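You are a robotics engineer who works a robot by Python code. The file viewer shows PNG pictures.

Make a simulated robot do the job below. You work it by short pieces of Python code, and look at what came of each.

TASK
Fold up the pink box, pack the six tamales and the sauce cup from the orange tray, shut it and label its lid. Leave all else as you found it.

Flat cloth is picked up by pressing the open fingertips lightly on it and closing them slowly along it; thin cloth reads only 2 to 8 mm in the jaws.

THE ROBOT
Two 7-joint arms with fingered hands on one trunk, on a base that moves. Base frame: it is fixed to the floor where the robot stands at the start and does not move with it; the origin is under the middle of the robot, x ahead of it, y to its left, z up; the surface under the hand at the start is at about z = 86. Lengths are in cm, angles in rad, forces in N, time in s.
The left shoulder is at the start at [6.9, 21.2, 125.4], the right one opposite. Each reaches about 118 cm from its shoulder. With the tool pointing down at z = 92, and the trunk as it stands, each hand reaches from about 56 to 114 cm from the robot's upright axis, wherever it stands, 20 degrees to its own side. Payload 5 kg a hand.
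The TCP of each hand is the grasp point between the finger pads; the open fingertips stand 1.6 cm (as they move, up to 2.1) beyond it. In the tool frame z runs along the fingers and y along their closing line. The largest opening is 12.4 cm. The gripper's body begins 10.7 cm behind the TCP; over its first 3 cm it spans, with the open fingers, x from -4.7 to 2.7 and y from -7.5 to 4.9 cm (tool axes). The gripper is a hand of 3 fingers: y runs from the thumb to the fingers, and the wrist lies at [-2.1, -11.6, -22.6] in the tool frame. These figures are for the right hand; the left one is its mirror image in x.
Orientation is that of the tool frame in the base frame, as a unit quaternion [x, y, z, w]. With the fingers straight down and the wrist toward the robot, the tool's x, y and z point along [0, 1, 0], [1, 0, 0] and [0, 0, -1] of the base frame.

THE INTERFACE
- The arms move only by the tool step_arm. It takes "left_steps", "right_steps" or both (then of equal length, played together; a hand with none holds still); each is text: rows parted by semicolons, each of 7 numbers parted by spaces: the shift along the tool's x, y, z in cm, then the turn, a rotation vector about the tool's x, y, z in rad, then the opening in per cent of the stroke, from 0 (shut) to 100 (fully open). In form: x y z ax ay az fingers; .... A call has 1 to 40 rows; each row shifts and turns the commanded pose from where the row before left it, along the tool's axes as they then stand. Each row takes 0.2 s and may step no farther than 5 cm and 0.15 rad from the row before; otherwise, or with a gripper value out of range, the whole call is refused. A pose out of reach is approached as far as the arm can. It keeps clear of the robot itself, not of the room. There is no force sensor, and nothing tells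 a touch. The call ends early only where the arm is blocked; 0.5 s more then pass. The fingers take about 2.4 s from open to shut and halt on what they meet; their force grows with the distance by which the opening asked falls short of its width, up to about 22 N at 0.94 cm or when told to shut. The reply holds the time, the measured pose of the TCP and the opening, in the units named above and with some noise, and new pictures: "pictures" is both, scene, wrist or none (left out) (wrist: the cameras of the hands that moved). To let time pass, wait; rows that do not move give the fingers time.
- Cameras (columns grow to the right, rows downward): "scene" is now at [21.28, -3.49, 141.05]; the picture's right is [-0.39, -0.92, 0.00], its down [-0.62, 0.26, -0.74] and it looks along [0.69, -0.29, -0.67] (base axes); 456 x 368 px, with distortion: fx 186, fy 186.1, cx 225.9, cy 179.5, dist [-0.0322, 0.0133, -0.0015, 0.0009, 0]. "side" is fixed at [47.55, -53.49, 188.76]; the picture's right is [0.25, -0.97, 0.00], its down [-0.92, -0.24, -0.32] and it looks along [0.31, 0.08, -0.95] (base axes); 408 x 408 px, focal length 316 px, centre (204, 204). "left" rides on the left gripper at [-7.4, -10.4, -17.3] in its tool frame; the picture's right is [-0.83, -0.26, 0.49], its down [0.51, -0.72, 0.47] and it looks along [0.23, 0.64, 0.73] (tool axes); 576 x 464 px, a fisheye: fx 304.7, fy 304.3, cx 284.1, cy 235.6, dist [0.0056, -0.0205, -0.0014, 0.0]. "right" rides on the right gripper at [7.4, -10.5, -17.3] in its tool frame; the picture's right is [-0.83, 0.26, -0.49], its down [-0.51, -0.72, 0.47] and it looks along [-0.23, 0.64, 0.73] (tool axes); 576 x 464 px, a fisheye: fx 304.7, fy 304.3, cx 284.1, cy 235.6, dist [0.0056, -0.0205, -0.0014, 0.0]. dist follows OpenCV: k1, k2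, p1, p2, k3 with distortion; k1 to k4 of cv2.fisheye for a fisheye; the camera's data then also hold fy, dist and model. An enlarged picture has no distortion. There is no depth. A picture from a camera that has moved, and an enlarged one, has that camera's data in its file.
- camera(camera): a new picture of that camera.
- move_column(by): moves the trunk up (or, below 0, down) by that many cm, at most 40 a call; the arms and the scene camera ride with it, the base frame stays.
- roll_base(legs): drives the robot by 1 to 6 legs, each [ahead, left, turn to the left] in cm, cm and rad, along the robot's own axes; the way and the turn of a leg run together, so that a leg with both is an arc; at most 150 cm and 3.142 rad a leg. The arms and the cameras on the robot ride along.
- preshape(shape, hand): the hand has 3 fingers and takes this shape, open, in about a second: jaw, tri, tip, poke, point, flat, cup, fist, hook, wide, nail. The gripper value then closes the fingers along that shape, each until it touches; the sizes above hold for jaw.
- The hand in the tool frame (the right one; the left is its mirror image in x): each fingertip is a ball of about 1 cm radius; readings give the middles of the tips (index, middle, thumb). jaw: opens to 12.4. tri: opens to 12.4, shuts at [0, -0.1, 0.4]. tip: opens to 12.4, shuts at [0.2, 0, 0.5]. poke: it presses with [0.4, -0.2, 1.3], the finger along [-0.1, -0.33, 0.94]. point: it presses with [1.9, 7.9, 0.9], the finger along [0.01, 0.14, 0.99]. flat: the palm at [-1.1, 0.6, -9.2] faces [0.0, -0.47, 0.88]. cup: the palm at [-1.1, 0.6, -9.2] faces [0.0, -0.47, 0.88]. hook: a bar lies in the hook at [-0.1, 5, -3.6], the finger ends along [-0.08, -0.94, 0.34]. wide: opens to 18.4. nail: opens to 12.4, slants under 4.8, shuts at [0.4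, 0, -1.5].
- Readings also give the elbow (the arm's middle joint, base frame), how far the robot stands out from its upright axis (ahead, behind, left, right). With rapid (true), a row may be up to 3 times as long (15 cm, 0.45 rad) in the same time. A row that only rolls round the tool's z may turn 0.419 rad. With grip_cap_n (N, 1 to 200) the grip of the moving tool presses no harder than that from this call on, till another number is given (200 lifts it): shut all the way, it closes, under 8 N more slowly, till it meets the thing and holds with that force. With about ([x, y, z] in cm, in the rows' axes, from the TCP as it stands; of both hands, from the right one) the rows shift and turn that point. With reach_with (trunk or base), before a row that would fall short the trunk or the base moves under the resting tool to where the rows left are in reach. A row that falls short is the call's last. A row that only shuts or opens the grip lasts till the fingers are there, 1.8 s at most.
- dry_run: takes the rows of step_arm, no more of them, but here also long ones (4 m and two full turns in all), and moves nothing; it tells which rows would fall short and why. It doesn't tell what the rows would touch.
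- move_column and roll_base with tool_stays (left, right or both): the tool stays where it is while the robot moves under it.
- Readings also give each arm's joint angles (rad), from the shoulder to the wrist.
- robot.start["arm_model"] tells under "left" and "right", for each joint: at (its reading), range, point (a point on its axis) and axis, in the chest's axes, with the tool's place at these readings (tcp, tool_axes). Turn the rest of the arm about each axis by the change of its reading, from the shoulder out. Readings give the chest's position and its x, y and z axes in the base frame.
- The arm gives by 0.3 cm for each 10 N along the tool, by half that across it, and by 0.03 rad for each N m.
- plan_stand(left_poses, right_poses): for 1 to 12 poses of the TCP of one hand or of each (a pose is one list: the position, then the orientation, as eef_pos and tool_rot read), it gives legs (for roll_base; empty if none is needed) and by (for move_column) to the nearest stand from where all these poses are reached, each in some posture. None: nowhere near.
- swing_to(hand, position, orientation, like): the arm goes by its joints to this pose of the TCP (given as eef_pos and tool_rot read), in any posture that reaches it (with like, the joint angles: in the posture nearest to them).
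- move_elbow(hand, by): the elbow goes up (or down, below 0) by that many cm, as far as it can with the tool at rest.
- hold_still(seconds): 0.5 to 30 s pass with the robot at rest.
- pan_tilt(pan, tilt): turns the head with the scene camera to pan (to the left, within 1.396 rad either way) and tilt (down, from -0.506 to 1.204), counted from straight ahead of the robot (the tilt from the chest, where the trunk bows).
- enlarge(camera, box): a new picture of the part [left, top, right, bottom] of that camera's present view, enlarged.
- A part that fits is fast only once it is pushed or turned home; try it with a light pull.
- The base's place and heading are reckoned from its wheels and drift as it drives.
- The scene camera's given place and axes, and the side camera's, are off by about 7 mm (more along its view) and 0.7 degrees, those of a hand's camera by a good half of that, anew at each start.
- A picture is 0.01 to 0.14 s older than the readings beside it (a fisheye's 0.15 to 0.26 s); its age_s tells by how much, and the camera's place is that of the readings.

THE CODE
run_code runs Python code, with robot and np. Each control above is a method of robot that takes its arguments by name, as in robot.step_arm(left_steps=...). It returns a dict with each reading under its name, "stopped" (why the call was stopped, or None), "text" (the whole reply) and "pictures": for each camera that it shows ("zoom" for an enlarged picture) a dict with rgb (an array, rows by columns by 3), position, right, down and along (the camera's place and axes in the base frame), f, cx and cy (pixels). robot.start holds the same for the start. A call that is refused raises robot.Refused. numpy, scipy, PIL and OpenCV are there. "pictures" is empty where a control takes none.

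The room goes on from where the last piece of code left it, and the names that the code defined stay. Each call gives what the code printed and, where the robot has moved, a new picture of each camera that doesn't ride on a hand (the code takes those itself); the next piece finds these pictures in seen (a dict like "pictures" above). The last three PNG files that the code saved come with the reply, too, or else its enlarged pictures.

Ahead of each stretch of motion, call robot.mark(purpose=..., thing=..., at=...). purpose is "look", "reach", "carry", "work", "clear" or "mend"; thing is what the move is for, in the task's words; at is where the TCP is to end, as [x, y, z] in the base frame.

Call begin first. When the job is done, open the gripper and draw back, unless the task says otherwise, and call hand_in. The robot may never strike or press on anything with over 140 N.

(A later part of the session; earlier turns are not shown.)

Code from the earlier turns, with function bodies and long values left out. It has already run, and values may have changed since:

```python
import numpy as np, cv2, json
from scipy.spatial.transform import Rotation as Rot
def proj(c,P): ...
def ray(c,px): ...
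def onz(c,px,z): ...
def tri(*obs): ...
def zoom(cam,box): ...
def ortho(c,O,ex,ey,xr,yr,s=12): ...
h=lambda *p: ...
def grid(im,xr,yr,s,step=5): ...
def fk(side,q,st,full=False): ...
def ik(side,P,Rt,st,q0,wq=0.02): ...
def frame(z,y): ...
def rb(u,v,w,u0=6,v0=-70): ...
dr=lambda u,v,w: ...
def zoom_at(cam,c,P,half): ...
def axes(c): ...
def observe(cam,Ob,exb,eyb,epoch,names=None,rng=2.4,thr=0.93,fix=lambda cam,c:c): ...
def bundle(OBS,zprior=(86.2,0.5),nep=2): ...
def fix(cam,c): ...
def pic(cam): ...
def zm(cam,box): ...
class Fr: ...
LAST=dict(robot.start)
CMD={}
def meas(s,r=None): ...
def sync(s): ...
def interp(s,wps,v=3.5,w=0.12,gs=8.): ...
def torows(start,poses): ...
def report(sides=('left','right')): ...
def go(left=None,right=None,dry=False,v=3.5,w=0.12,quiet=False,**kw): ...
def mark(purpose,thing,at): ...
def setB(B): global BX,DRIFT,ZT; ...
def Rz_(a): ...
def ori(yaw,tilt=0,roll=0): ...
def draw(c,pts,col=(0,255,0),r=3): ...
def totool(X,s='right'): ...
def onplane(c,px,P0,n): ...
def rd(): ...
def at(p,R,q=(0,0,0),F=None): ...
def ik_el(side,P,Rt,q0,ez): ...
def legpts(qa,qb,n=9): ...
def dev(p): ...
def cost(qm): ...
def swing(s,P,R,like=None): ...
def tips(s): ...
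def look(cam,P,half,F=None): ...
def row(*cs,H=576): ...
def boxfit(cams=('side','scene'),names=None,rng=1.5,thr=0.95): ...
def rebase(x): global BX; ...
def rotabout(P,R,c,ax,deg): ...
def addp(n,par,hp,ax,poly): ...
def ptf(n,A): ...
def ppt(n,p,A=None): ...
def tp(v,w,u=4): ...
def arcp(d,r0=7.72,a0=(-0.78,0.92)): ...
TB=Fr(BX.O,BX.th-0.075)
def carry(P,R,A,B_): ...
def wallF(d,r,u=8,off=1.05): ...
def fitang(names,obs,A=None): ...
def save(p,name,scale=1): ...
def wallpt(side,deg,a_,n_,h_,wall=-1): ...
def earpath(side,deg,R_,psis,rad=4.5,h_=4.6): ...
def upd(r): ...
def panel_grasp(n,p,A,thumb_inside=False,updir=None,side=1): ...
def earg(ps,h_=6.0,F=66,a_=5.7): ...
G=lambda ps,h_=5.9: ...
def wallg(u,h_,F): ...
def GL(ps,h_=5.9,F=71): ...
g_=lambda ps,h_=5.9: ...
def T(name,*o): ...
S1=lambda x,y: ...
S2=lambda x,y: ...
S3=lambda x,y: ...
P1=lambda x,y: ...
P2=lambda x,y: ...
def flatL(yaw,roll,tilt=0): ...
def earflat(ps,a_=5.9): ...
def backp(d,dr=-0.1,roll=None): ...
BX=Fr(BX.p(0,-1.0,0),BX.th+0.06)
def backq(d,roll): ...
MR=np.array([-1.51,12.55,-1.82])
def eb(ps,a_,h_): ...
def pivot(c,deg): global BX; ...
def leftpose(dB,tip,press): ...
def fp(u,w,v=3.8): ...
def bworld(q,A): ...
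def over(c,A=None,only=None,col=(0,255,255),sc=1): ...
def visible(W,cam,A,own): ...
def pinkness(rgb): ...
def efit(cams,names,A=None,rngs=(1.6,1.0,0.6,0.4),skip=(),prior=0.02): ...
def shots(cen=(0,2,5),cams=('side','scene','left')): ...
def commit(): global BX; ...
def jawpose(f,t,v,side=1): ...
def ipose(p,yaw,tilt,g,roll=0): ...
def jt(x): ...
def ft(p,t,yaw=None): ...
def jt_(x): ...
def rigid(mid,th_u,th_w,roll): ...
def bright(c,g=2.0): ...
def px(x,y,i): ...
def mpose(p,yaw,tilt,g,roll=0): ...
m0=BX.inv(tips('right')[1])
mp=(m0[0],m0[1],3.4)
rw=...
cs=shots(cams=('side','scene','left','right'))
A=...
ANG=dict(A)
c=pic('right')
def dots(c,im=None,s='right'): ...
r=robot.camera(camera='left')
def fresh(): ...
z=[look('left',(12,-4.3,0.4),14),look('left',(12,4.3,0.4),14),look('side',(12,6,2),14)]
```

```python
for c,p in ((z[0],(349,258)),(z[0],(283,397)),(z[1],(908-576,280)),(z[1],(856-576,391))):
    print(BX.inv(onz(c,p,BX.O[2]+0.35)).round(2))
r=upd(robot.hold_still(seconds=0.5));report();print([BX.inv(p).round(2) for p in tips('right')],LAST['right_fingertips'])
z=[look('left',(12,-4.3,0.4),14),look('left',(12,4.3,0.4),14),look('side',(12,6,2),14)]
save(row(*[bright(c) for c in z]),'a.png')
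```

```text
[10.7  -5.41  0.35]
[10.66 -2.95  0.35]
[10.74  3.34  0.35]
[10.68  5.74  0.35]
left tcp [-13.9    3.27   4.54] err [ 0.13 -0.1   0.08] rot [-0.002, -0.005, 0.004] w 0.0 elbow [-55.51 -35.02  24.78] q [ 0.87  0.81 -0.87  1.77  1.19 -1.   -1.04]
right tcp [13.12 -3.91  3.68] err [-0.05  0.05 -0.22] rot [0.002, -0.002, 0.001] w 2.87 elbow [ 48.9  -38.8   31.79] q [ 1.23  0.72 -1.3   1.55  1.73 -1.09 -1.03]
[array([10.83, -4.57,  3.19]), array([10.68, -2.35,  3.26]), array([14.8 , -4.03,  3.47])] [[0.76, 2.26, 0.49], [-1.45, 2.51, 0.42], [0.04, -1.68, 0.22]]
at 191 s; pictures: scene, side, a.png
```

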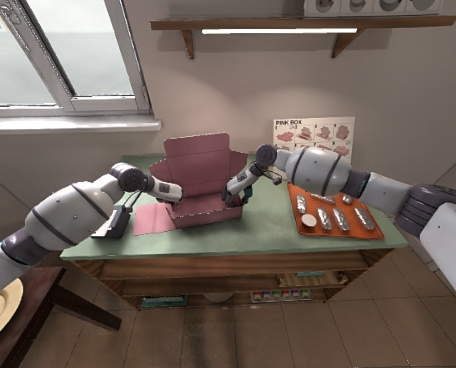

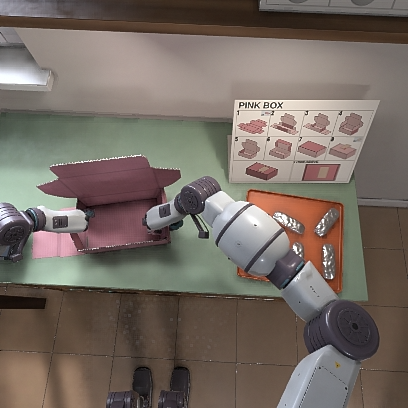

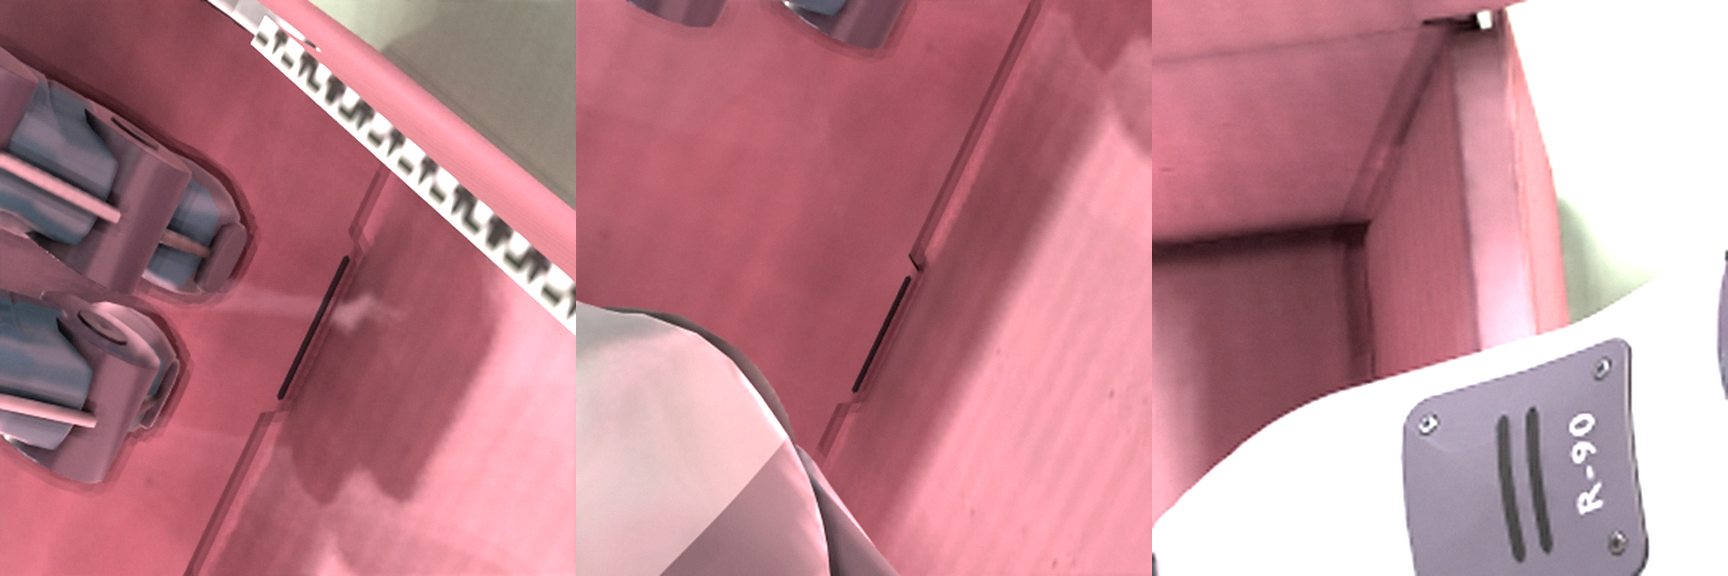

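```python
Pc,Rc=CMD['right'][:2];cpin=BX.p(12.75,-3.8,3.3)
def tiltpose(deg,du=0,dw=0):
    P,R=rotabout(Pc,Rc,cpin,BX.R[:,1],deg);return P+BX.d(du,0,dw),R,0
print(jt(tiltpose(14)))
mark('work','right inner wall of the pink box',tiltpose(14,0.3,0.3)[0])
go(right=[(*tiltpose(14,0.3,0.3),4),(None,None,0,1)])
print([BX.inv(p).round(2) for p in tips('right')],LAST['right_fingertips'])
z=[look('left',(12,-4.3,0.4),14),look('left',(12,4.3,0.4),14),look('side',(12,6,2),14)]
save(row(*[bright(c) for c in z]),'a.png')
```

```text
[array([12.2, -4.8,  3.6]), array([12.3, -2.3,  3.6]), array([14.3, -4. ,  3.2])]
right tcp [13.58 -4.03  3.97] err [-0.02 -0.07 -0.11] rot [0.005, -0.005, 0.003] w 1.64 elbow [ 49.61 -41.59  28.74] q [ 1.11  0.74 -1.16  1.48  1.96 -1.08 -1.26]
[array([11.94, -4.81,  3.95]), array([11.91, -2.49,  4.04]), array([14.47, -4.13,  3.75])] [[0.85, 1.55, 0.41], [-1.46, 1.71, 0.34], [0.06, -0.92, 0.0]]
at 193 s; pictures: scene, side, a.png
```

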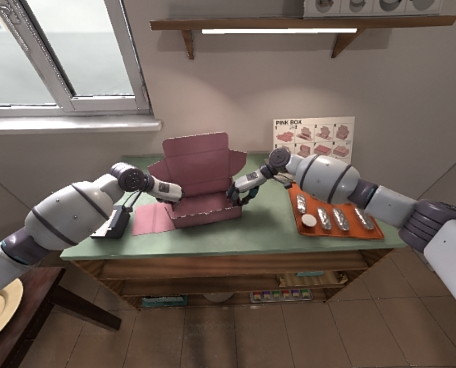

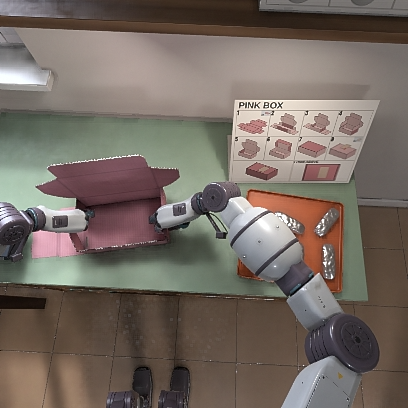

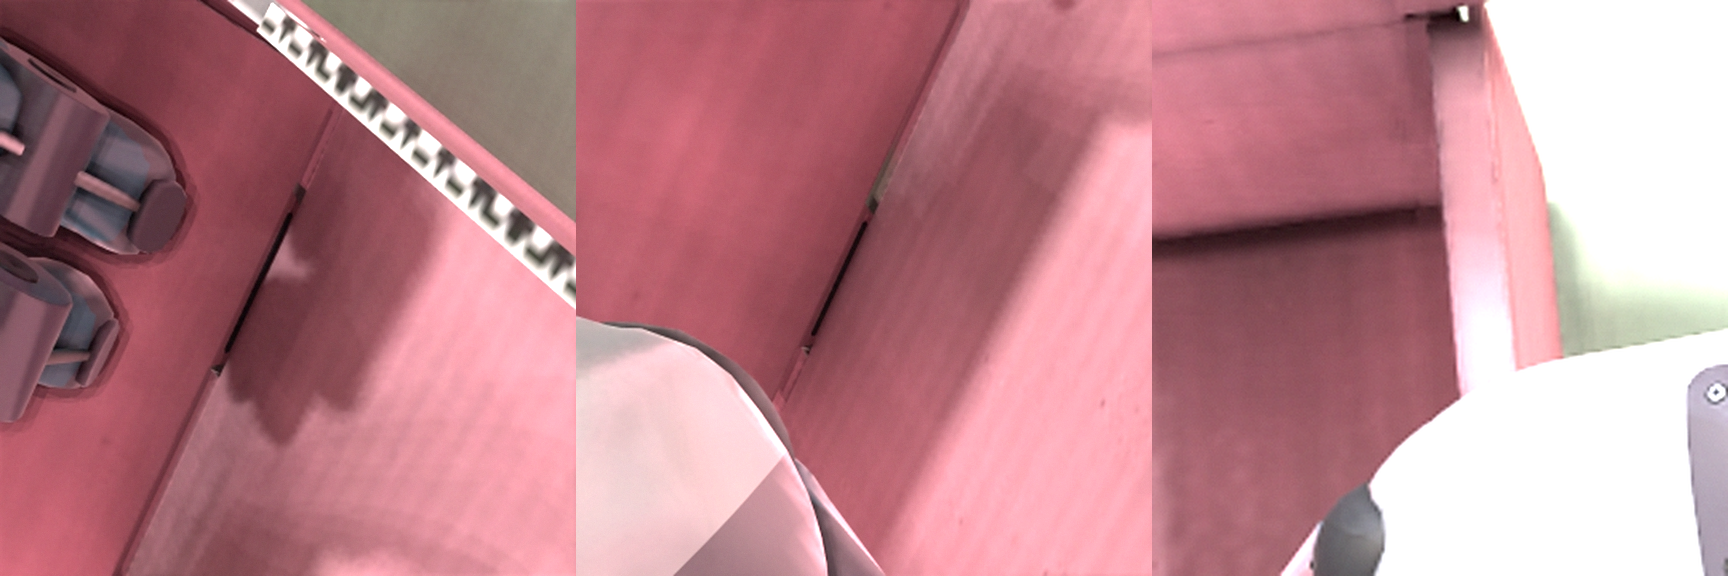

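```python
mark('work','right inner wall of the pink box',tiltpose(-3,0.4,-0.35)[0])
go(right=[(*tiltpose(-3,0.4,-0.35),4),(None,None,0,1)])
print([BX.inv(p).round(2) for p in tips('right')],LAST['right_fingertips'])
z=[look('left',(13,-4.3,0.4),14),look('left',(13,4.3,0.4),14),look('scene',(13,-7,7),12)]
save(row(*[bright(c) for c in z]),'a.png')
cs=shots(cams=('side','scene','left','right'))
A=efit(cs,['du','dv','rz','ry','F','B','lid','eFL','oR'],dict(ANG,oR=90,sR=90,iR=90),skip=('eBL','eFR','eBR','iR'),rngs=(1.0,0.6,0.4))
save(row(*[over(c,A) for c in cs[:3]]),'b.png')
```

```text
right tcp [13.49 -3.91  3.77] err [-0.04  0.06  0.2 ] rot [-0.002, -0.003, 0.003] w 1.27 elbow [ 49.06 -38.18  32.55] q [ 1.25  0.72 -1.32  1.55  1.68 -1.1  -0.99]
[array([12.26, -4.62,  3.2 ]), array([12.01, -2.3 ,  3.43]), array([14.51, -4.11,  3.67])] [[0.77, 1.23, 0.5], [-1.54, 1.57, 0.26], [0.16, -1.02, 0.16]]
{'du': -0.21, 'dv': 0.07, 'rz': 0.13, 'ry': -0.29, 'F': 87.6, 'B': 90.3, 'lid': 1.2, 'eFL': 66.9, 'oR': 88.6} n 328 med 0.07
at 194 s; pictures: scene, side, a.png, b.png
```

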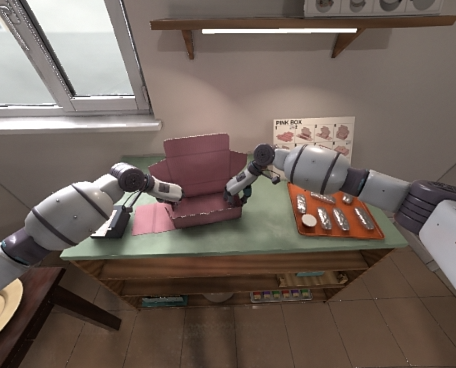

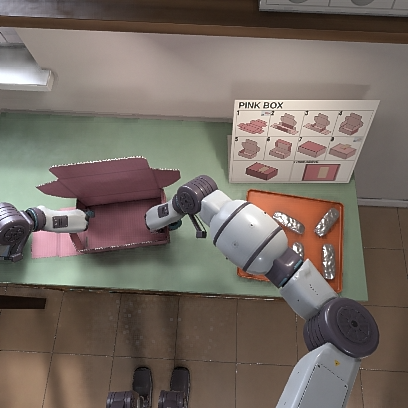

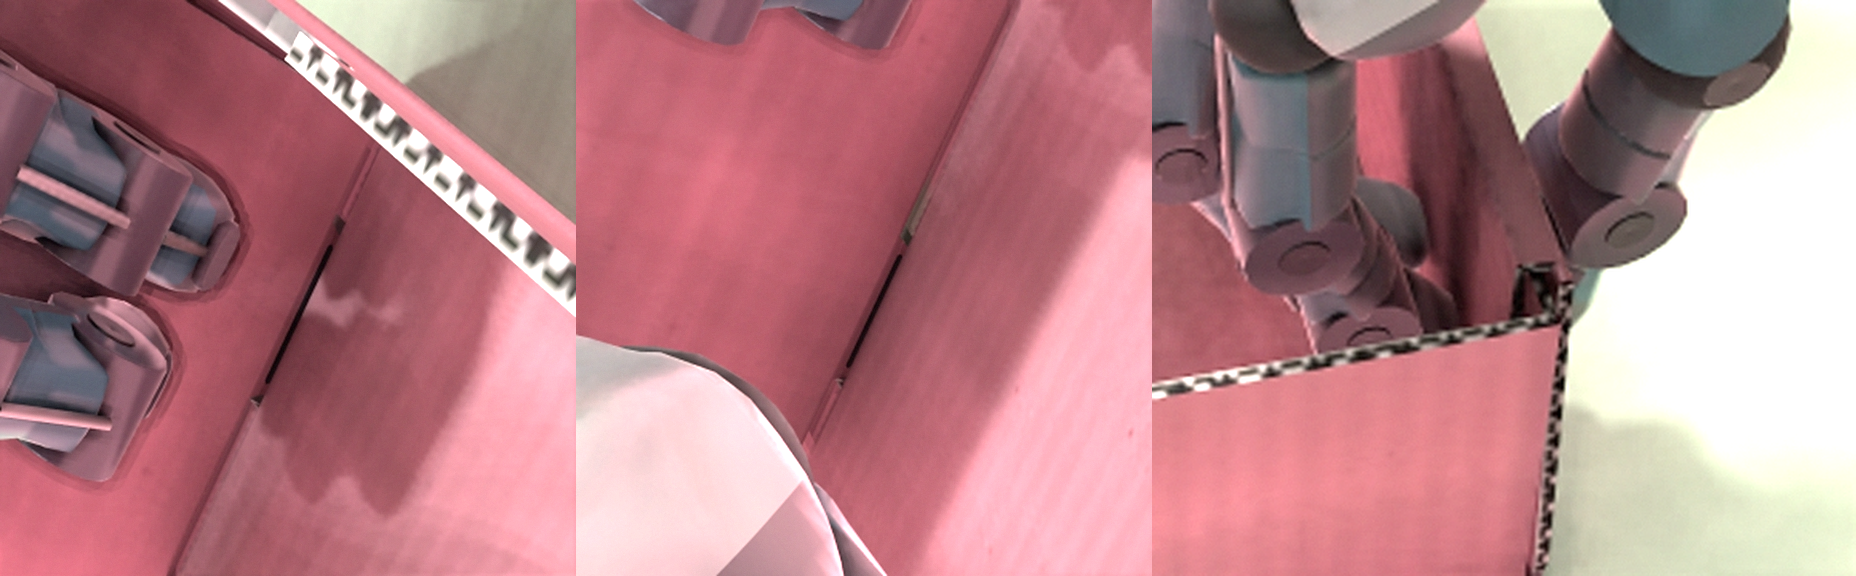

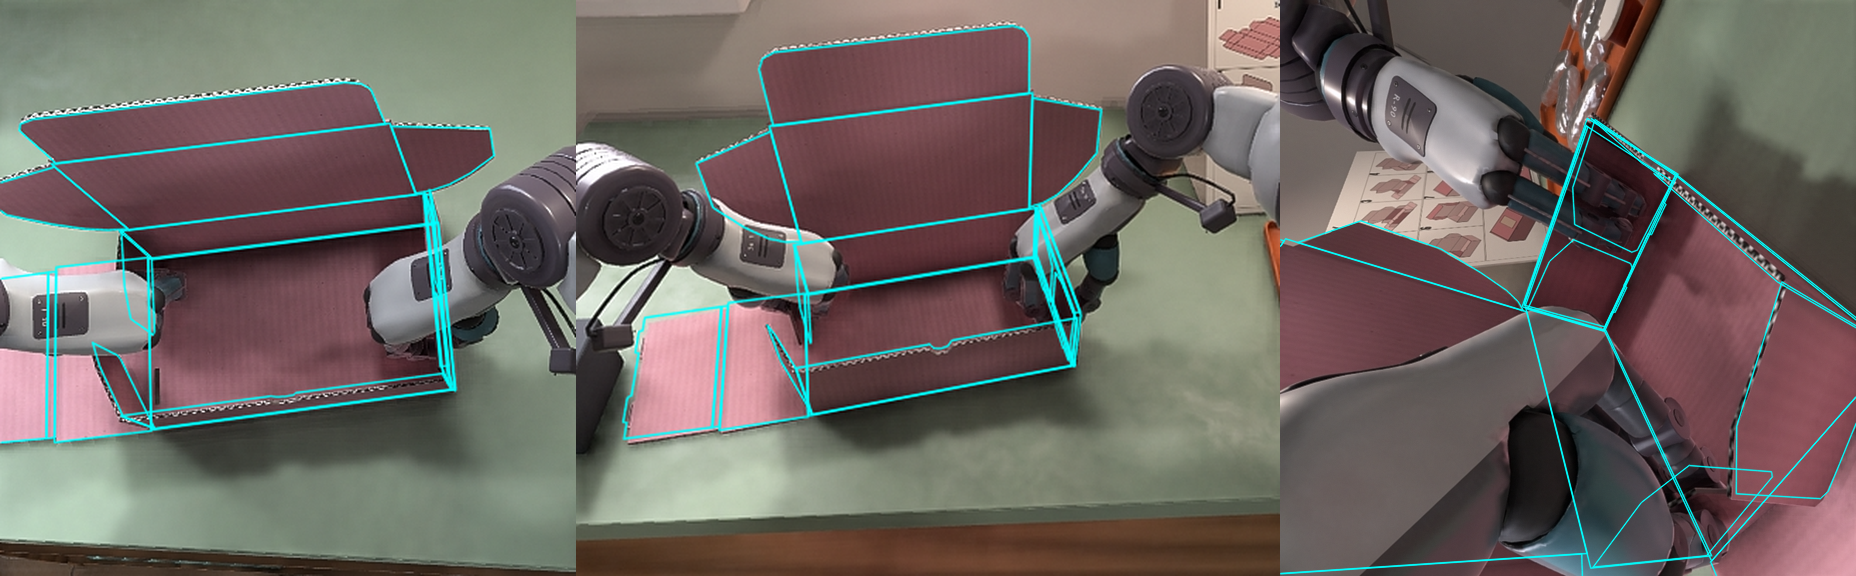

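```python
ANG=dict(A);ANG.update(ry=0.,sR=90,iR=90,oR=89);commit()
def lthumb(p,yaw,g,roll=0):
    R=Rot.from_rotvec(np.radians(roll)*BX.R[:,0]).as_matrix()@ori(yaw);return at(p,R,(0,-1.1-0.061*g,0.35)),R,g
def earL(e,a=5.6):
    e=np.radians(e);return (-13.5-a*np.cos(e)-1.15*np.sin(e),-8.43+a*np.sin(e)-1.15*np.cos(e),5.2)
P0,R0_=CMD['left'][:2]
lw=[(P0+np.array([0,0,0.3]),R0_,45,1),(None,None,50,1),(*lthumb((-18.7,0.0,5.3),-90,50,14),3),(*lthumb((-18.0,-3.9,5.2),-90,50,0),3)]
lw+=[(*lthumb(earL(e),y,50),1) for e,y in ((75,-90),(95,-88),(115,-85),(135,-81),(150,-77),(163,-73),(173,-70))]+[(None,None,50,1)]
go(left=lw,dry=True)
mark('work','front-left ear of the pink box',lw[-2][0])
go(left=lw)
cs=shots(cams=('side','scene','right'))
A=efit(cs,['du','dv','rz','ry','F','B','lid','eFL','eBL'],dict(ANG,eFL=170,eBL=85,B=88,lid=0),skip=('eFR','eBR','iR'),rngs=(1.6,1.0,0.6,0.4))
save(row(*[over(c,A) for c in cs]),'b.png')
save(row(look('side',(-10,-3,4),34),look('scene',(-10,-3,4),30),pic('left')),'a.png')
```

```text
16 rows: every row is in reach
left fingertips at the last pose, as now bent (base frame): [[60.5, -21.8, 91.2], [62.3, -20.1, 91.4], [60.0, -19.9, 91.4]]
left tcp [-4.24 -5.2   5.73] err [-0.06 -0.01  0.18] rot [-0.002, 0.004, 0.002] w 6.13 elbow [-51.07 -33.08  21.95] q [ 0.88  0.7  -0.89  1.86  1.11 -1.13 -0.24]
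{'du': 0.14, 'dv': -0.5, 'rz': 0.35, 'ry': 0.27, 'F': 87.9, 'B': 83.1, 'lid': 0.9, 'eFL': 171.2, 'eBL': 82.6} n 267 med 0.06
at 199 s; pictures: scene, side, b.png, a.png
```

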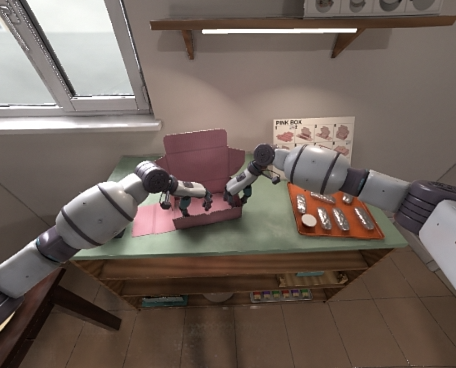

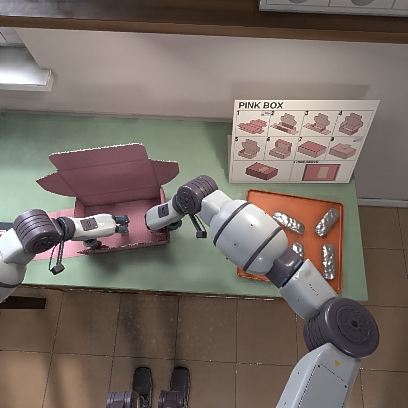

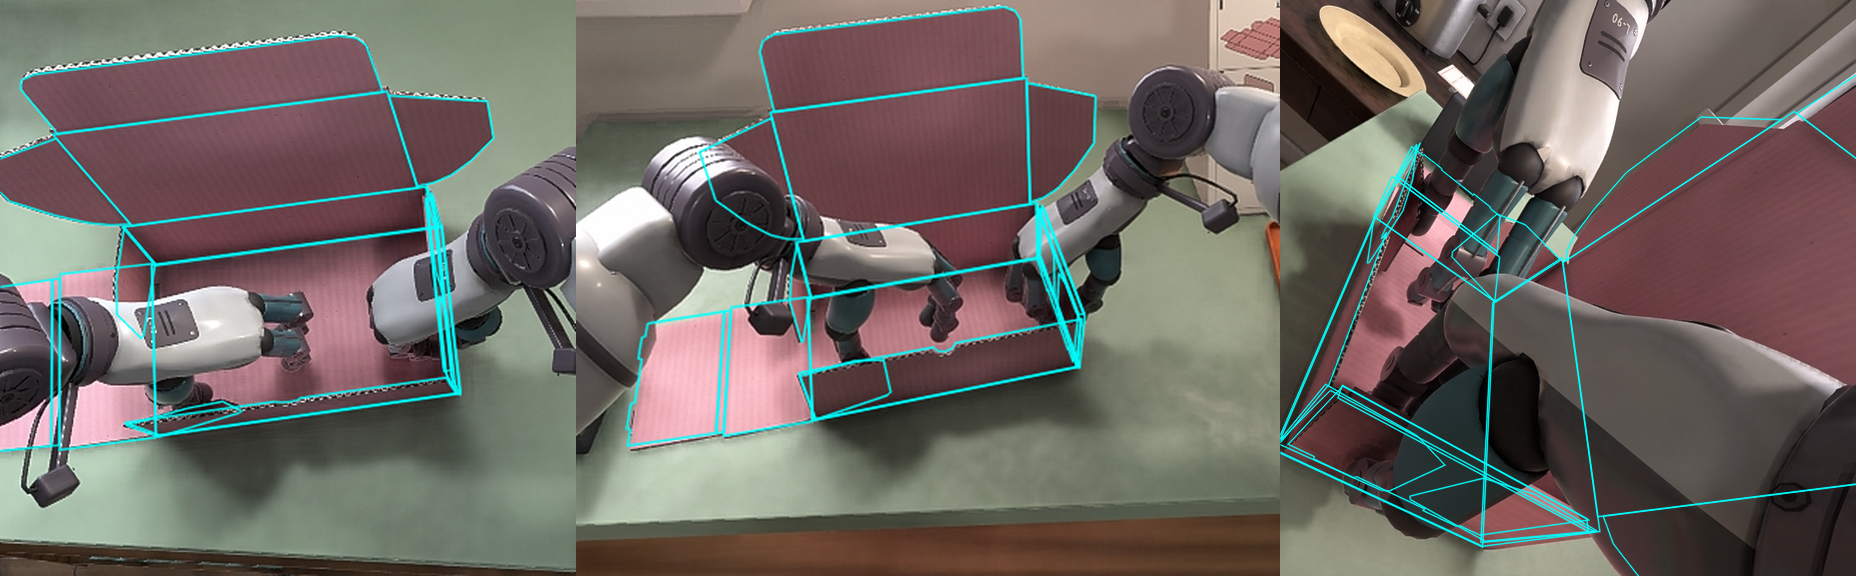

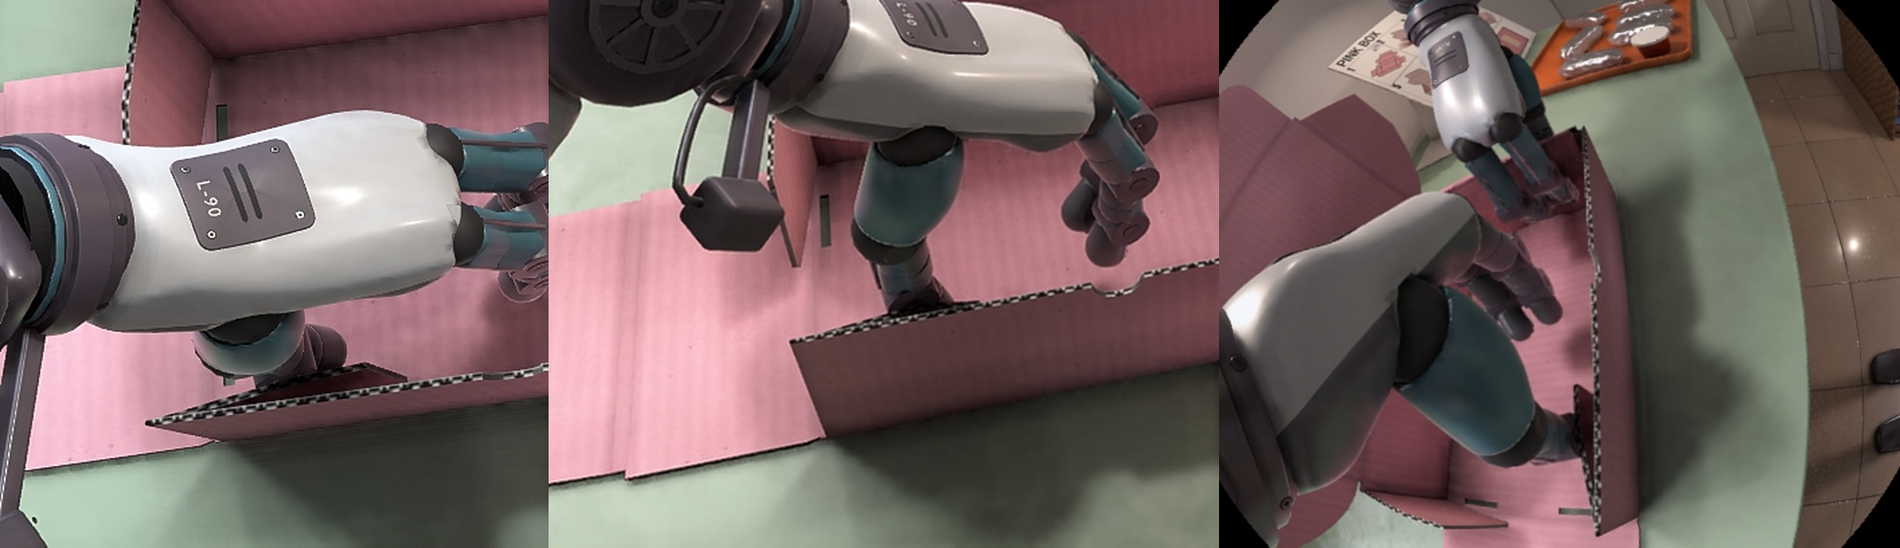

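```python
ANG=dict(A);ANG.update(ry=0.);commit()
BXn=Fr(TB.p(6.5,-2.5,0),0.275)
Pr,Rr_=carry(CMD['right'][0]+np.array([0,0,0.25]),CMD['right'][1],BX,BXn)
Rl=BXn.R@BX.R.T@ori(-88)
preL=BXn.p(-44.5,1.0,12.5)
up=CMD['left'][0]+BX.d(-1.0,1.2,5.5)
lw=[(up,None,50,3),(BX.p(-16,-2,13),None,70,4),(preL,Rl,100,7)]
rw=[(None,None,0,4),(Pr,Rr_,0,9)]
go(left=lw,right=rw,dry=True)
mark('reach','left side wall of the pink box',preL)
go(left=lw,right=rw)
r=upd(robot.preshape(shape='flat',hand='left'))
BX=BXn
cs=shots(cams=('side','scene','right'))
A=efit(cs,['du','dv','rz','ry','F','B','lid','eFL','eBL'],dict(ANG,eFL=88,eBL=83),skip=('eFR','eBR','iR'),rngs=(3,2,1.4,1.0,0.6,0.4))
save(row(*[over(c,A) for c in cs]),'b.png')
```

```text
14 rows: every row is in reach
left fingertips at the last pose, as now bent (base frame): [[56.5, 10.1, 98.1], [58.9, 10.8, 98.1], [55.0, 18.1, 98.2]]
right fingertips at the last pose, as now bent (base frame): [[66.4, -41.9, 89.4], [68.7, -41.1, 89.5], [67.7, -43.9, 89.7]]
left tcp [-38.33   4.58  12.5 ] err [-0.01 -0.13  0.  ] rot [0.002, -0.0, 0.003] w 11.76 elbow [-61.61 -34.93  31.98] q [ 0.98  0.98 -0.69  1.39  1.76 -1.5  -1.31]
right tcp [18.63 -7.21  3.77] err [-0.07  0.07 -0.05] rot [0.002, -0.005, 0.003] w 1.27 elbow [ 53.3  -43.41  33.78] q [ 1.22  0.86 -1.32  1.68  1.66 -1.03 -0.89]
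{'du': -0.15, 'dv': 0.1, 'rz': 0.71, 'ry': 0.08, 'F': 87.2, 'B': 84.4, 'lid': -0.1, 'eFL': 87.0, 'eBL': 84.1} n 331 med 0.06
at 203 s; pictures: scene, side, b.png
```

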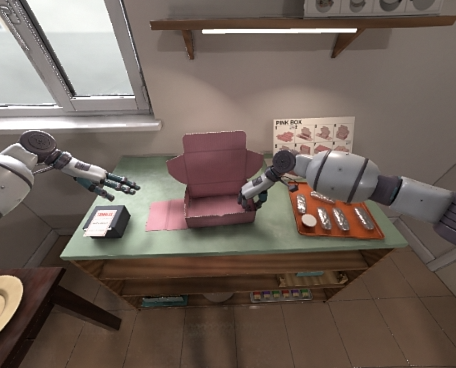

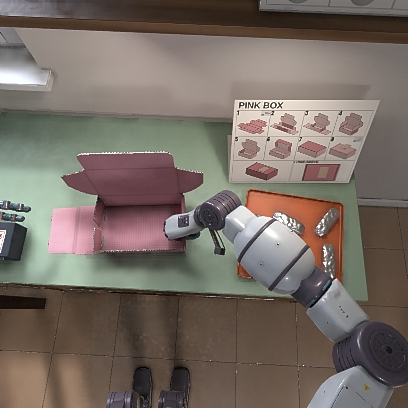

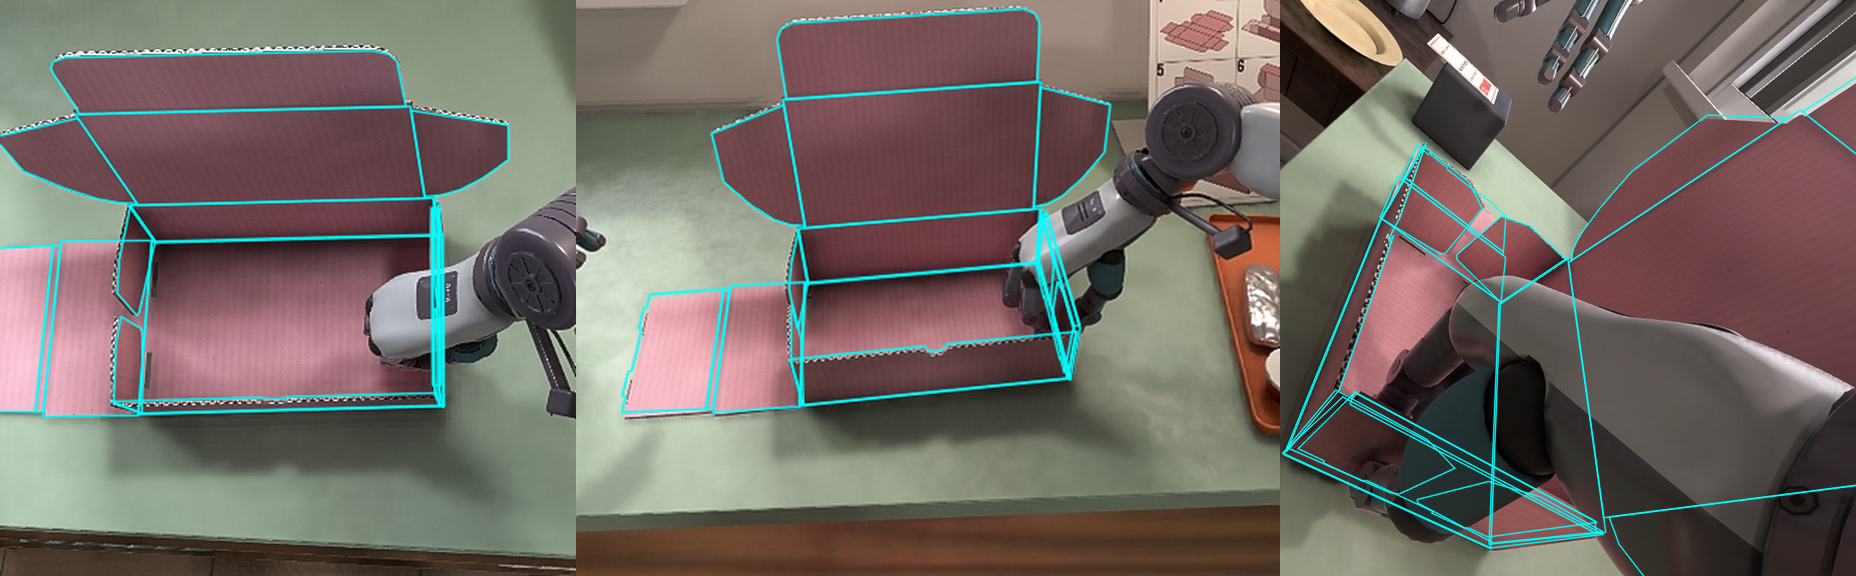

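```python
ANG=dict(A);ANG.update(ry=0.);commit()
sync('left');CMD['left'][2]=100.
print(LAST['left_fingertips'])
ML=(np.array(LAST['left_fingertips'][1])+np.array(MR)*np.array([-1,1,1]))/2
Rl=ori(-88)
def fl(u,w,v=0.5): return at((u,v,w),Rl,ML)
Rr0=(CMD['right'][0].copy(),CMD['right'][1].copy())
def rtip(deg,press=0.15):
    P,R=rotabout(Rr0[0],Rr0[1],BX.p(13.9,0,0),BX.R[:,1],deg);return P+np.array([0,0,-press]),R,0
lw=[(fl(-34,9.5),Rl,100,6)];rw=[(*rtip(10),3),(*rtip(20),3)]
go(left=lw,right=rw,dry=True)
mark('work','pink box',rw[-1][0])
go(left=lw,right=rw)
cs=shots(cen=(-8,2,8),cams=('side','scene','left'))
ANG['piv']=13.9
A=efit(cs,['du','dv','rz','ry','F','B','lid','eFL','eBL','oL'],dict(ANG,ry=-14),skip=('eFR','eBR','iR'),rngs=(4,3,2,1.4,1.0,0.6,0.4))
save(row(*[over(c,A) for c in cs]),'b.png')
print(BX.inv(bworld(ppt('iL',(-31.2,0),A),A)),[BX.inv(p).round(1) for p in tips('left')])
```

```text
[[-1.62, 11.69, -2.64], [1.44, 12.42, -1.78], [-5.99, 6.41, -5.61]]
6 rows: every row is in reach
left fingertips at the last pose, as now bent (base frame): [[55.0, 3.9, 96.5], [58.3, 4.0, 95.7], [49.3, 7.5, 99.5]]
right fingertips at the last pose, as now bent (base frame): [[66.9, -43.0, 89.6], [69.0, -42.3, 89.7], [68.1, -45.0, 89.1]]
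left tcp [-46.38  -1.35   7.59] err [ 0.05  0.06 -0.11] rot [0.002, -0.0, -0.007] w 0.0 elbow [-63.8  -43.33  31.1 ] q [ 0.87  1.01 -0.68  1.4   1.77 -1.44 -1.37]
right tcp [14.92 -3.76  3.46] err [-0.08  0.14 -0.05] rot [0.001, -0.007, 0.007] w 1.33 elbow [ 53.68 -40.26  30.63] q [ 1.04  0.91 -1.15  1.57  2.06 -0.98 -1.29]
{'du': 0.96, 'dv': 2.63, 'rz': -0.23, 'ry': -0.37, 'F': 68.3, 'B': 101.2, 'lid': -16.3, 'eFL': 92.9, 'eBL': 80.6, 'oL': 25.5} n 301 med 0.07
[-28.45   2.75   7.95] [array([-34.5,  -2.6,  10.7]), array([-33.3,   0.5,  10. ]), array([-39.4,  -6.2,  13.4])]
at 205 s; pictures: scene, side, b.png
```

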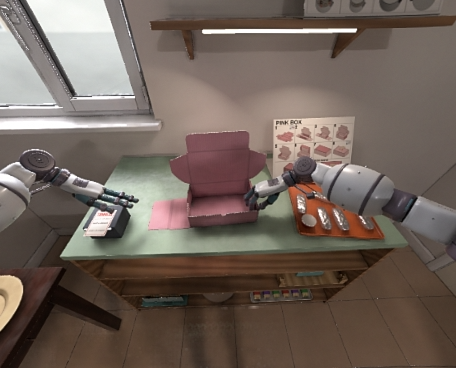

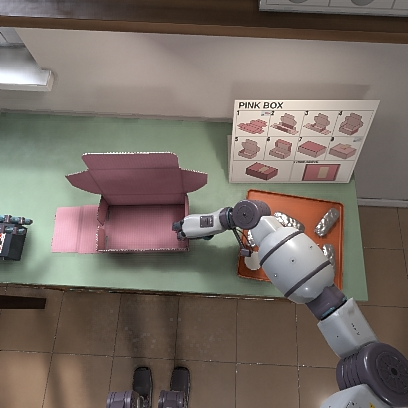

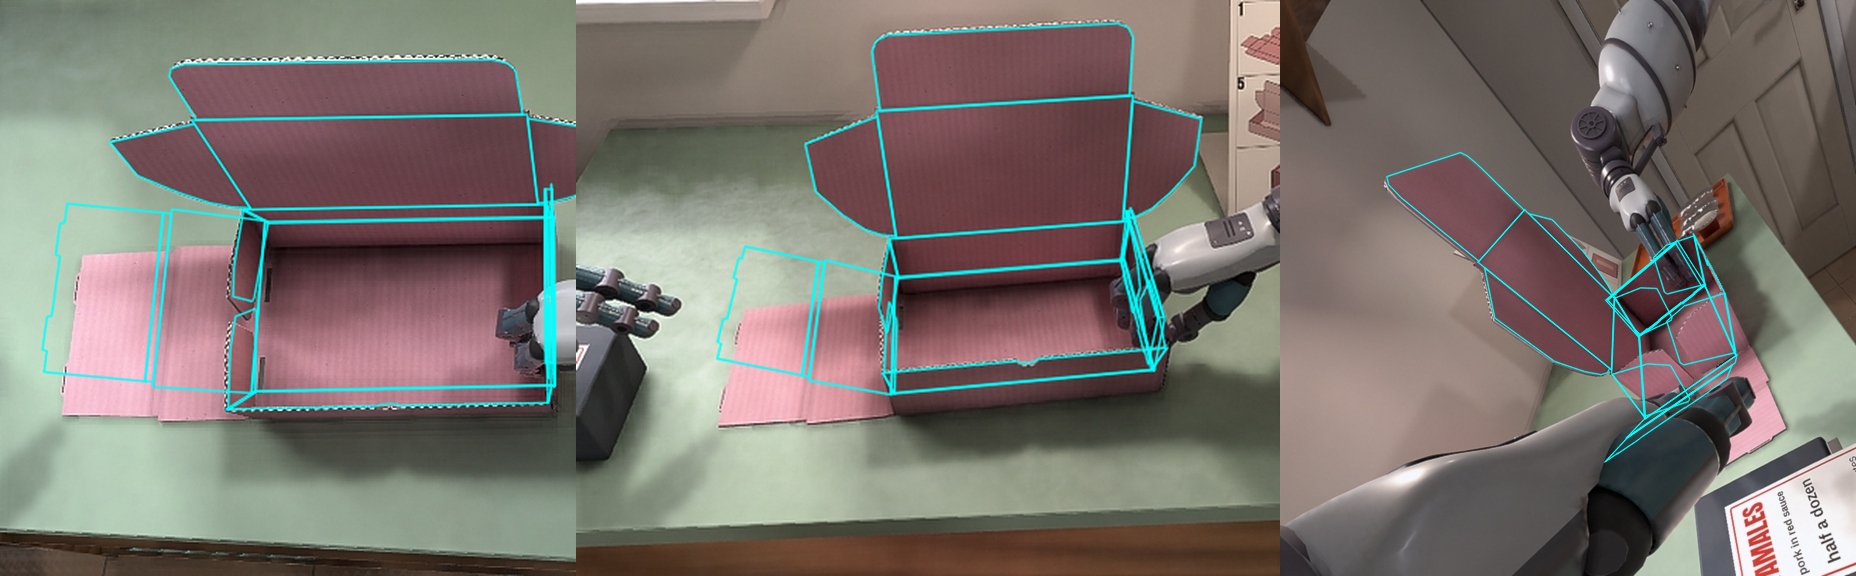

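```python
A=efit(cs,['du','dv','rz','F','B','lid','eFL','eBL'],dict(ANG,du=0.96,ry=0.),skip=('eFR','eBR','iR'),rngs=(1.0,0.6,0.4))
ANG=dict(A);commit()
print([BX.inv(p).round(2) for p in tips('right')])
Rr1=(CMD['right'][0].copy(),CMD['right'][1].copy())
cp=np.mean([tips('right')[:2].mean(0),tips('right')[2]],0)
def rtip2(roll,deg,press=0.1):
    P,R=rotabout(Rr1[0],Rr1[1],cp,BX.R[:,1],roll)
    P,R=rotabout(P,R,BX.p(13.9,0,0),BX.R[:,1],deg);return P+np.array([0,0,-press]),R,0
rw=[(*rtip2(9,0),2),(*rtip2(9,15),4)]
go(right=rw,dry=True)
mark('work','pink box',rw[-1][0])
go(right=rw)
cs=shots(cen=(-8,2,8),cams=('side','scene','left'))
save(row(*cs),'b.png')
save(row(look('scene',(18,-4,5),30),look('side',(22,-4,5),45),pic('right')),'a.png')
```

```text
{'du': 1.11, 'dv': 0.25, 'rz': -0.17, 'F': 83.9, 'B': 84.5, 'lid': 0.4, 'eFL': 87.3, 'eBL': 83.7} n 366 med 0.07
[array([12.21, -4.72,  3.38]), array([12.12, -2.27,  3.56]), array([14.54, -4.06,  3.08])]
6 rows: every row is in reach
right fingertips at the last pose, as now bent (base frame): [[67.1, -43.8, 89.9], [69.4, -43.2, 90.0], [68.3, -45.6, 88.7]]
right tcp [14.98 -3.93  3.12] err [ 0.16  0.19 -0.08] rot [0.002, -0.008, 0.006] w 1.28 elbow [ 50.5  -43.22  24.51] q [ 0.83  0.84 -0.93  1.35  2.47 -1.15 -1.68]
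at 207 s; pictures: scene, side, b.png, a.png
```

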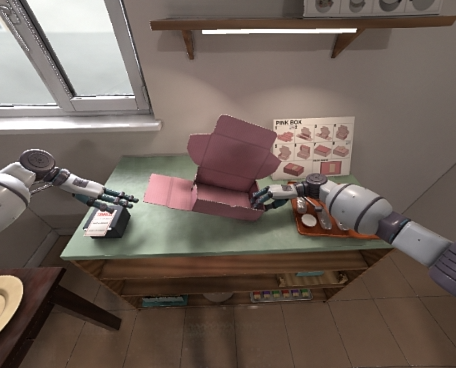

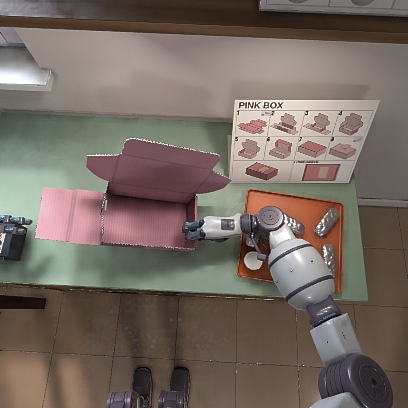

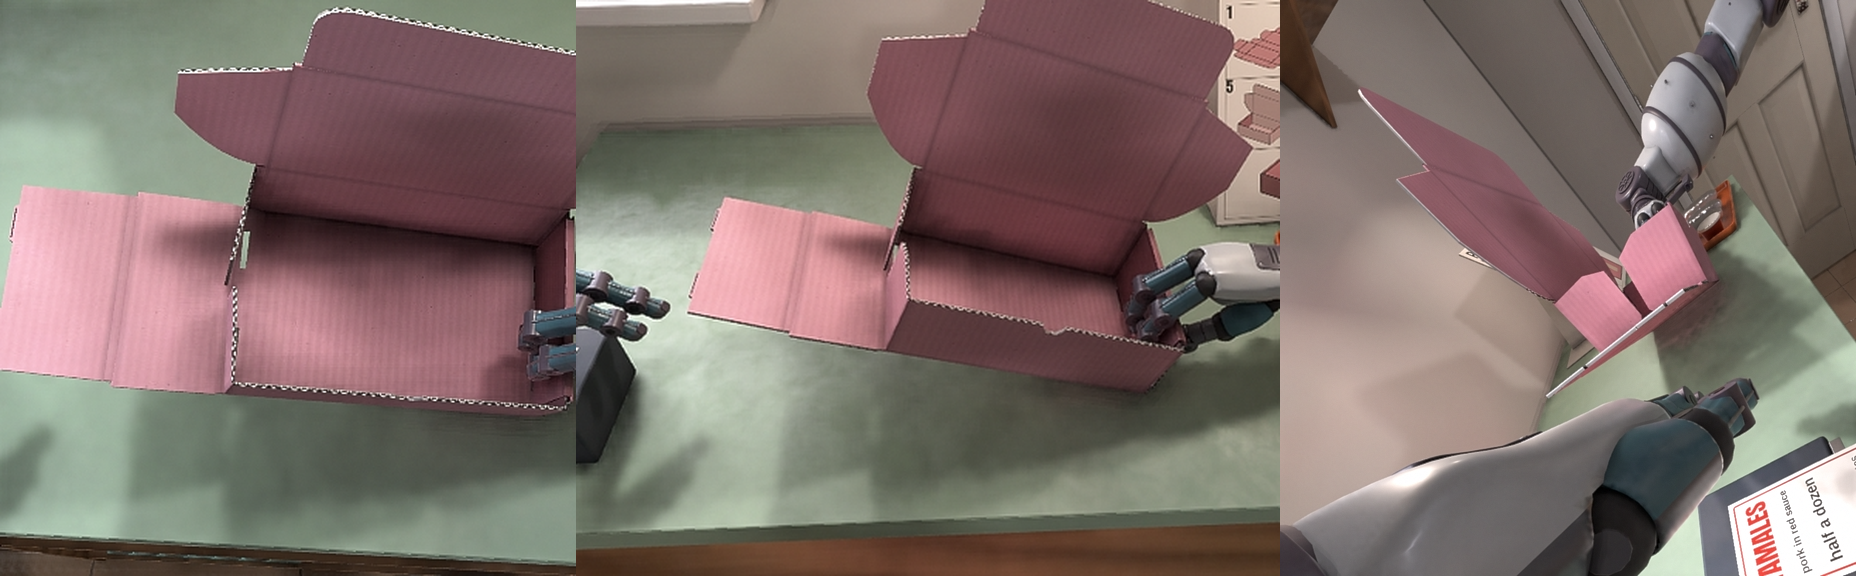

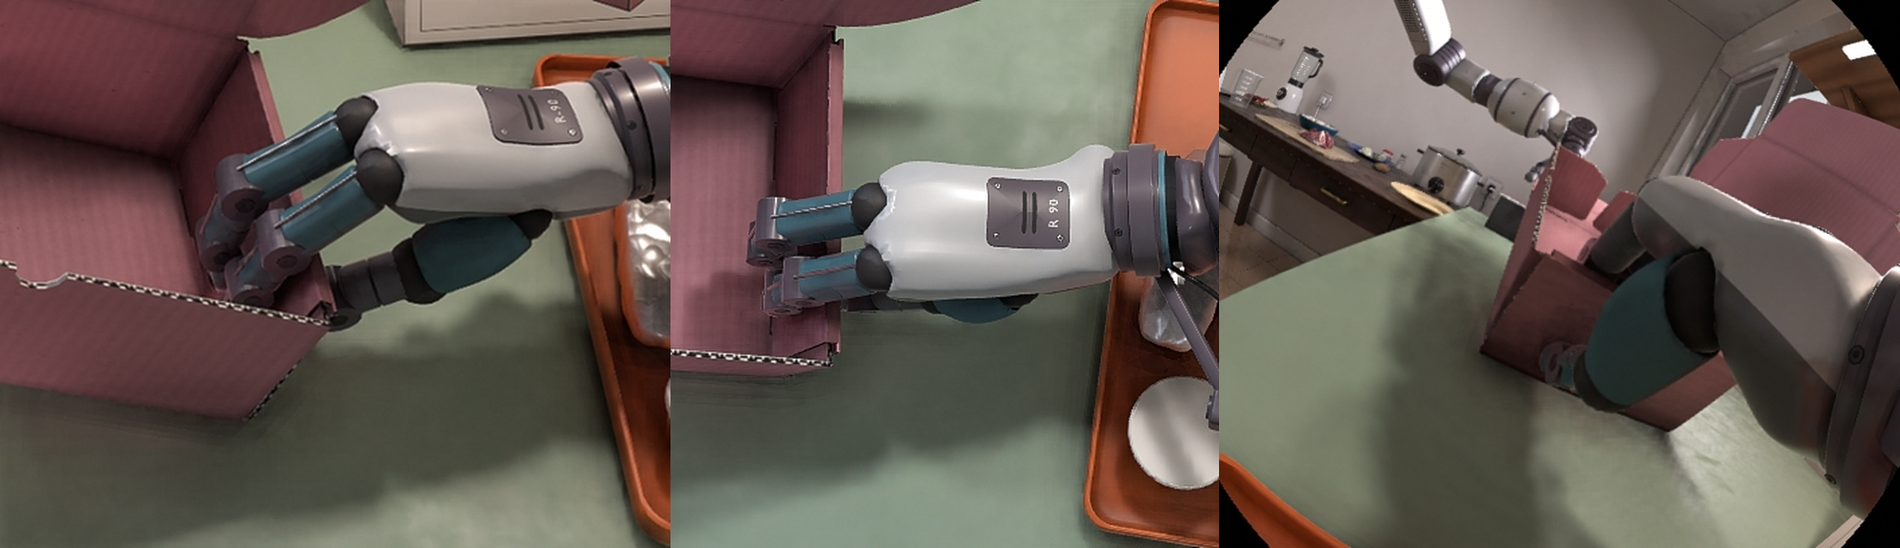

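```python
A=efit(cs,['du','dv','rz','ry','F','B','lid','eFL','eBL','oL'],dict(ANG,ry=-21),skip=('eFR','eBR','iR'),rngs=(3,2,1.4,1.0,0.6,0.4),prior=0.05)
save(row(*[over(c,A) for c in cs]),'b.png')
print(BX.inv(bworld(ppt('iL',(-31.2,0),A),A)),[BX.inv(p).round(1) for p in tips('left')])
```

```text
{'du': -0.13, 'dv': 0.4, 'rz': -1.73, 'ry': -21.0, 'F': 83.3, 'B': 85.3, 'lid': -0.9, 'eFL': 83.8, 'eBL': 84.0, 'oL': -1.3} n 355 med 0.07
[-28.38   1.25  15.99] [array([-35.5,  -3. ,  10.6]), array([-34.4,   0.1,  10. ]), array([-40.5,  -6.6,  13.4])]
at 207 s; pictures: b.png
```

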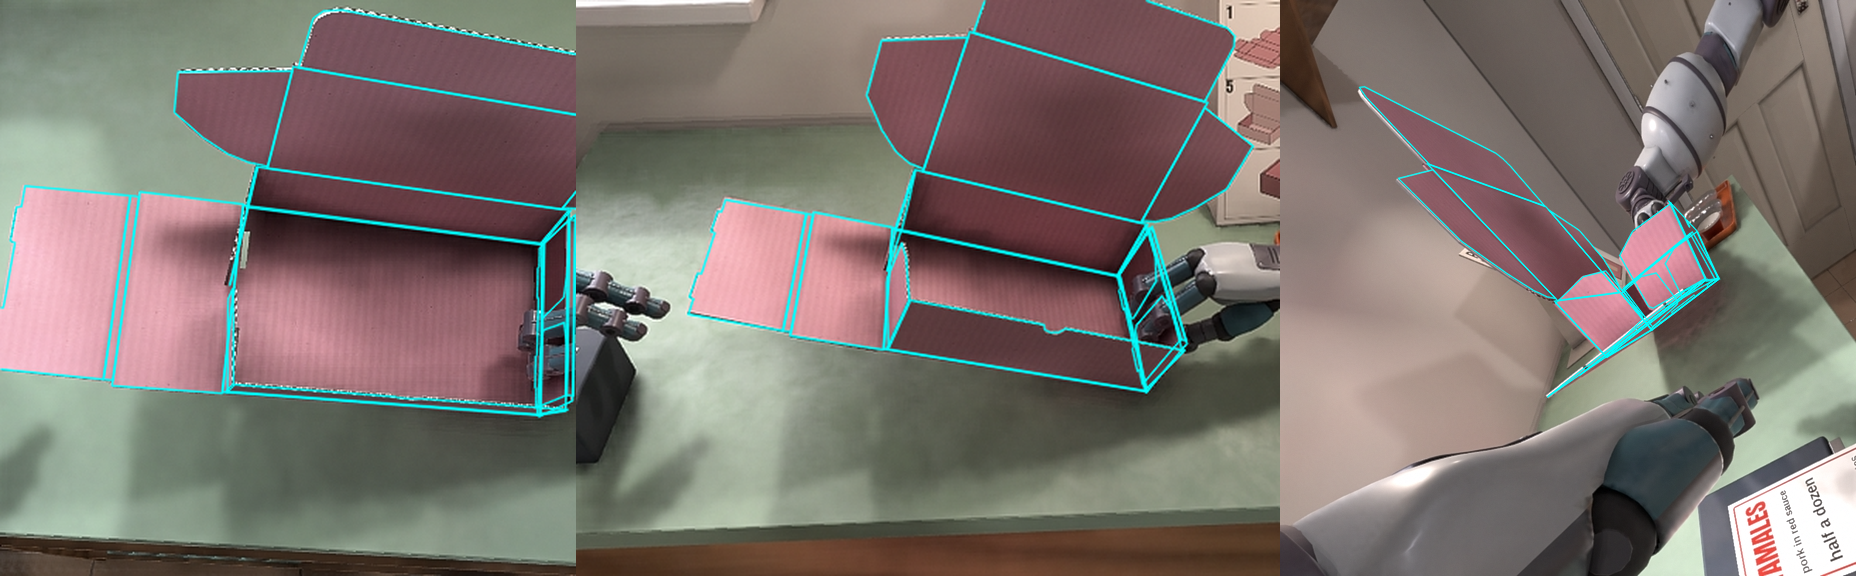

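```python
ANG=dict(A)
lw=[(fl(-23.5,9.8,1.0),Rl,100,4),(fl(-20.5,10.5,1.0),Rl,100,3),(fl(-17.8,11.8,1.0),Rl,100,3),(fl(-15.6,12.8,1.0),Rl,100,4)]
rw=[(None,None,0,4),(*rtip2(9,4),3),(*rtip2(-2,0),3),(*rtip2(-21,0,0.3),4)]
go(left=lw,right=rw,dry=True)
mark('work','left side wall of the pink box',lw[-1][0])
go(left=lw,right=rw)
cs=shots(cen=(-3,2,6),cams=('side','scene','left','right'))
LL=['du','dv','rz','ry','F','B','lid','eFL','eBL','oL','sL','iL']
A=efit(cs,LL,dict(ANG,ry=0,oL=83,sL=6,iL=6,eFL=86,eBL=86),skip=('eFR','eBR','iR'),rngs=(2,1.4,1.0,0.6,0.4),prior=0.05)
save(row(*[over(c,A) for c in cs],H=480),'b.png')
print([BX.inv(p).round(1) for p in tips('left')],[BX.inv(p).round(1) for p in tips('right')])
```

```text
14 rows: every row is in reach
left fingertips at the last pose, as now bent (base frame): [[61.4, -14.9, 100.2], [64.7, -15.0, 99.6], [56.5, -11.2, 103.0]]
right fingertips at the last pose, as now bent (base frame): [[66.8, -42.7, 88.9], [69.0, -42.0, 89.0], [68.0, -44.8, 89.4]]
left tcp [-28.1   -1.01  10.84] err [-0.08 -0.06 -0.16] rot [-0.005, 0.007, 0.001] w 11.89 elbow [-59.8  -38.21  28.51] q [ 0.96  0.85 -0.77  1.62  1.62 -1.37 -0.99]
right tcp [13.71 -4.02  3.56] err [-0.07  0.09  0.16] rot [0.001, 0.031, 0.001] w 1.36 elbow [ 51.73 -36.84  33.68] q [ 1.21  0.88 -1.32  1.67  1.69 -1.01 -0.93]
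{'du': 0.11, 'dv': 0.61, 'rz': -4.08, 'ry': -1.88, 'F': 90.7, 'B': 100.0, 'lid': -19.0, 'eFL': 88.5, 'eBL': 85.5, 'oL': 89.4, 'sL': 5.6, 'iL': -2.1} n 146 med 0.12
[array([-16.3,  -2.2,  13.8]), array([-15.4,   1.1,  12.8]), array([-21. ,  -5.8,  16.6])] [array([12.3, -4.7,  3.1]), array([12.3, -2.5,  3.4]), array([15. , -4.2,  3.3])]
at 210 s; pictures: scene, side, b.png
```

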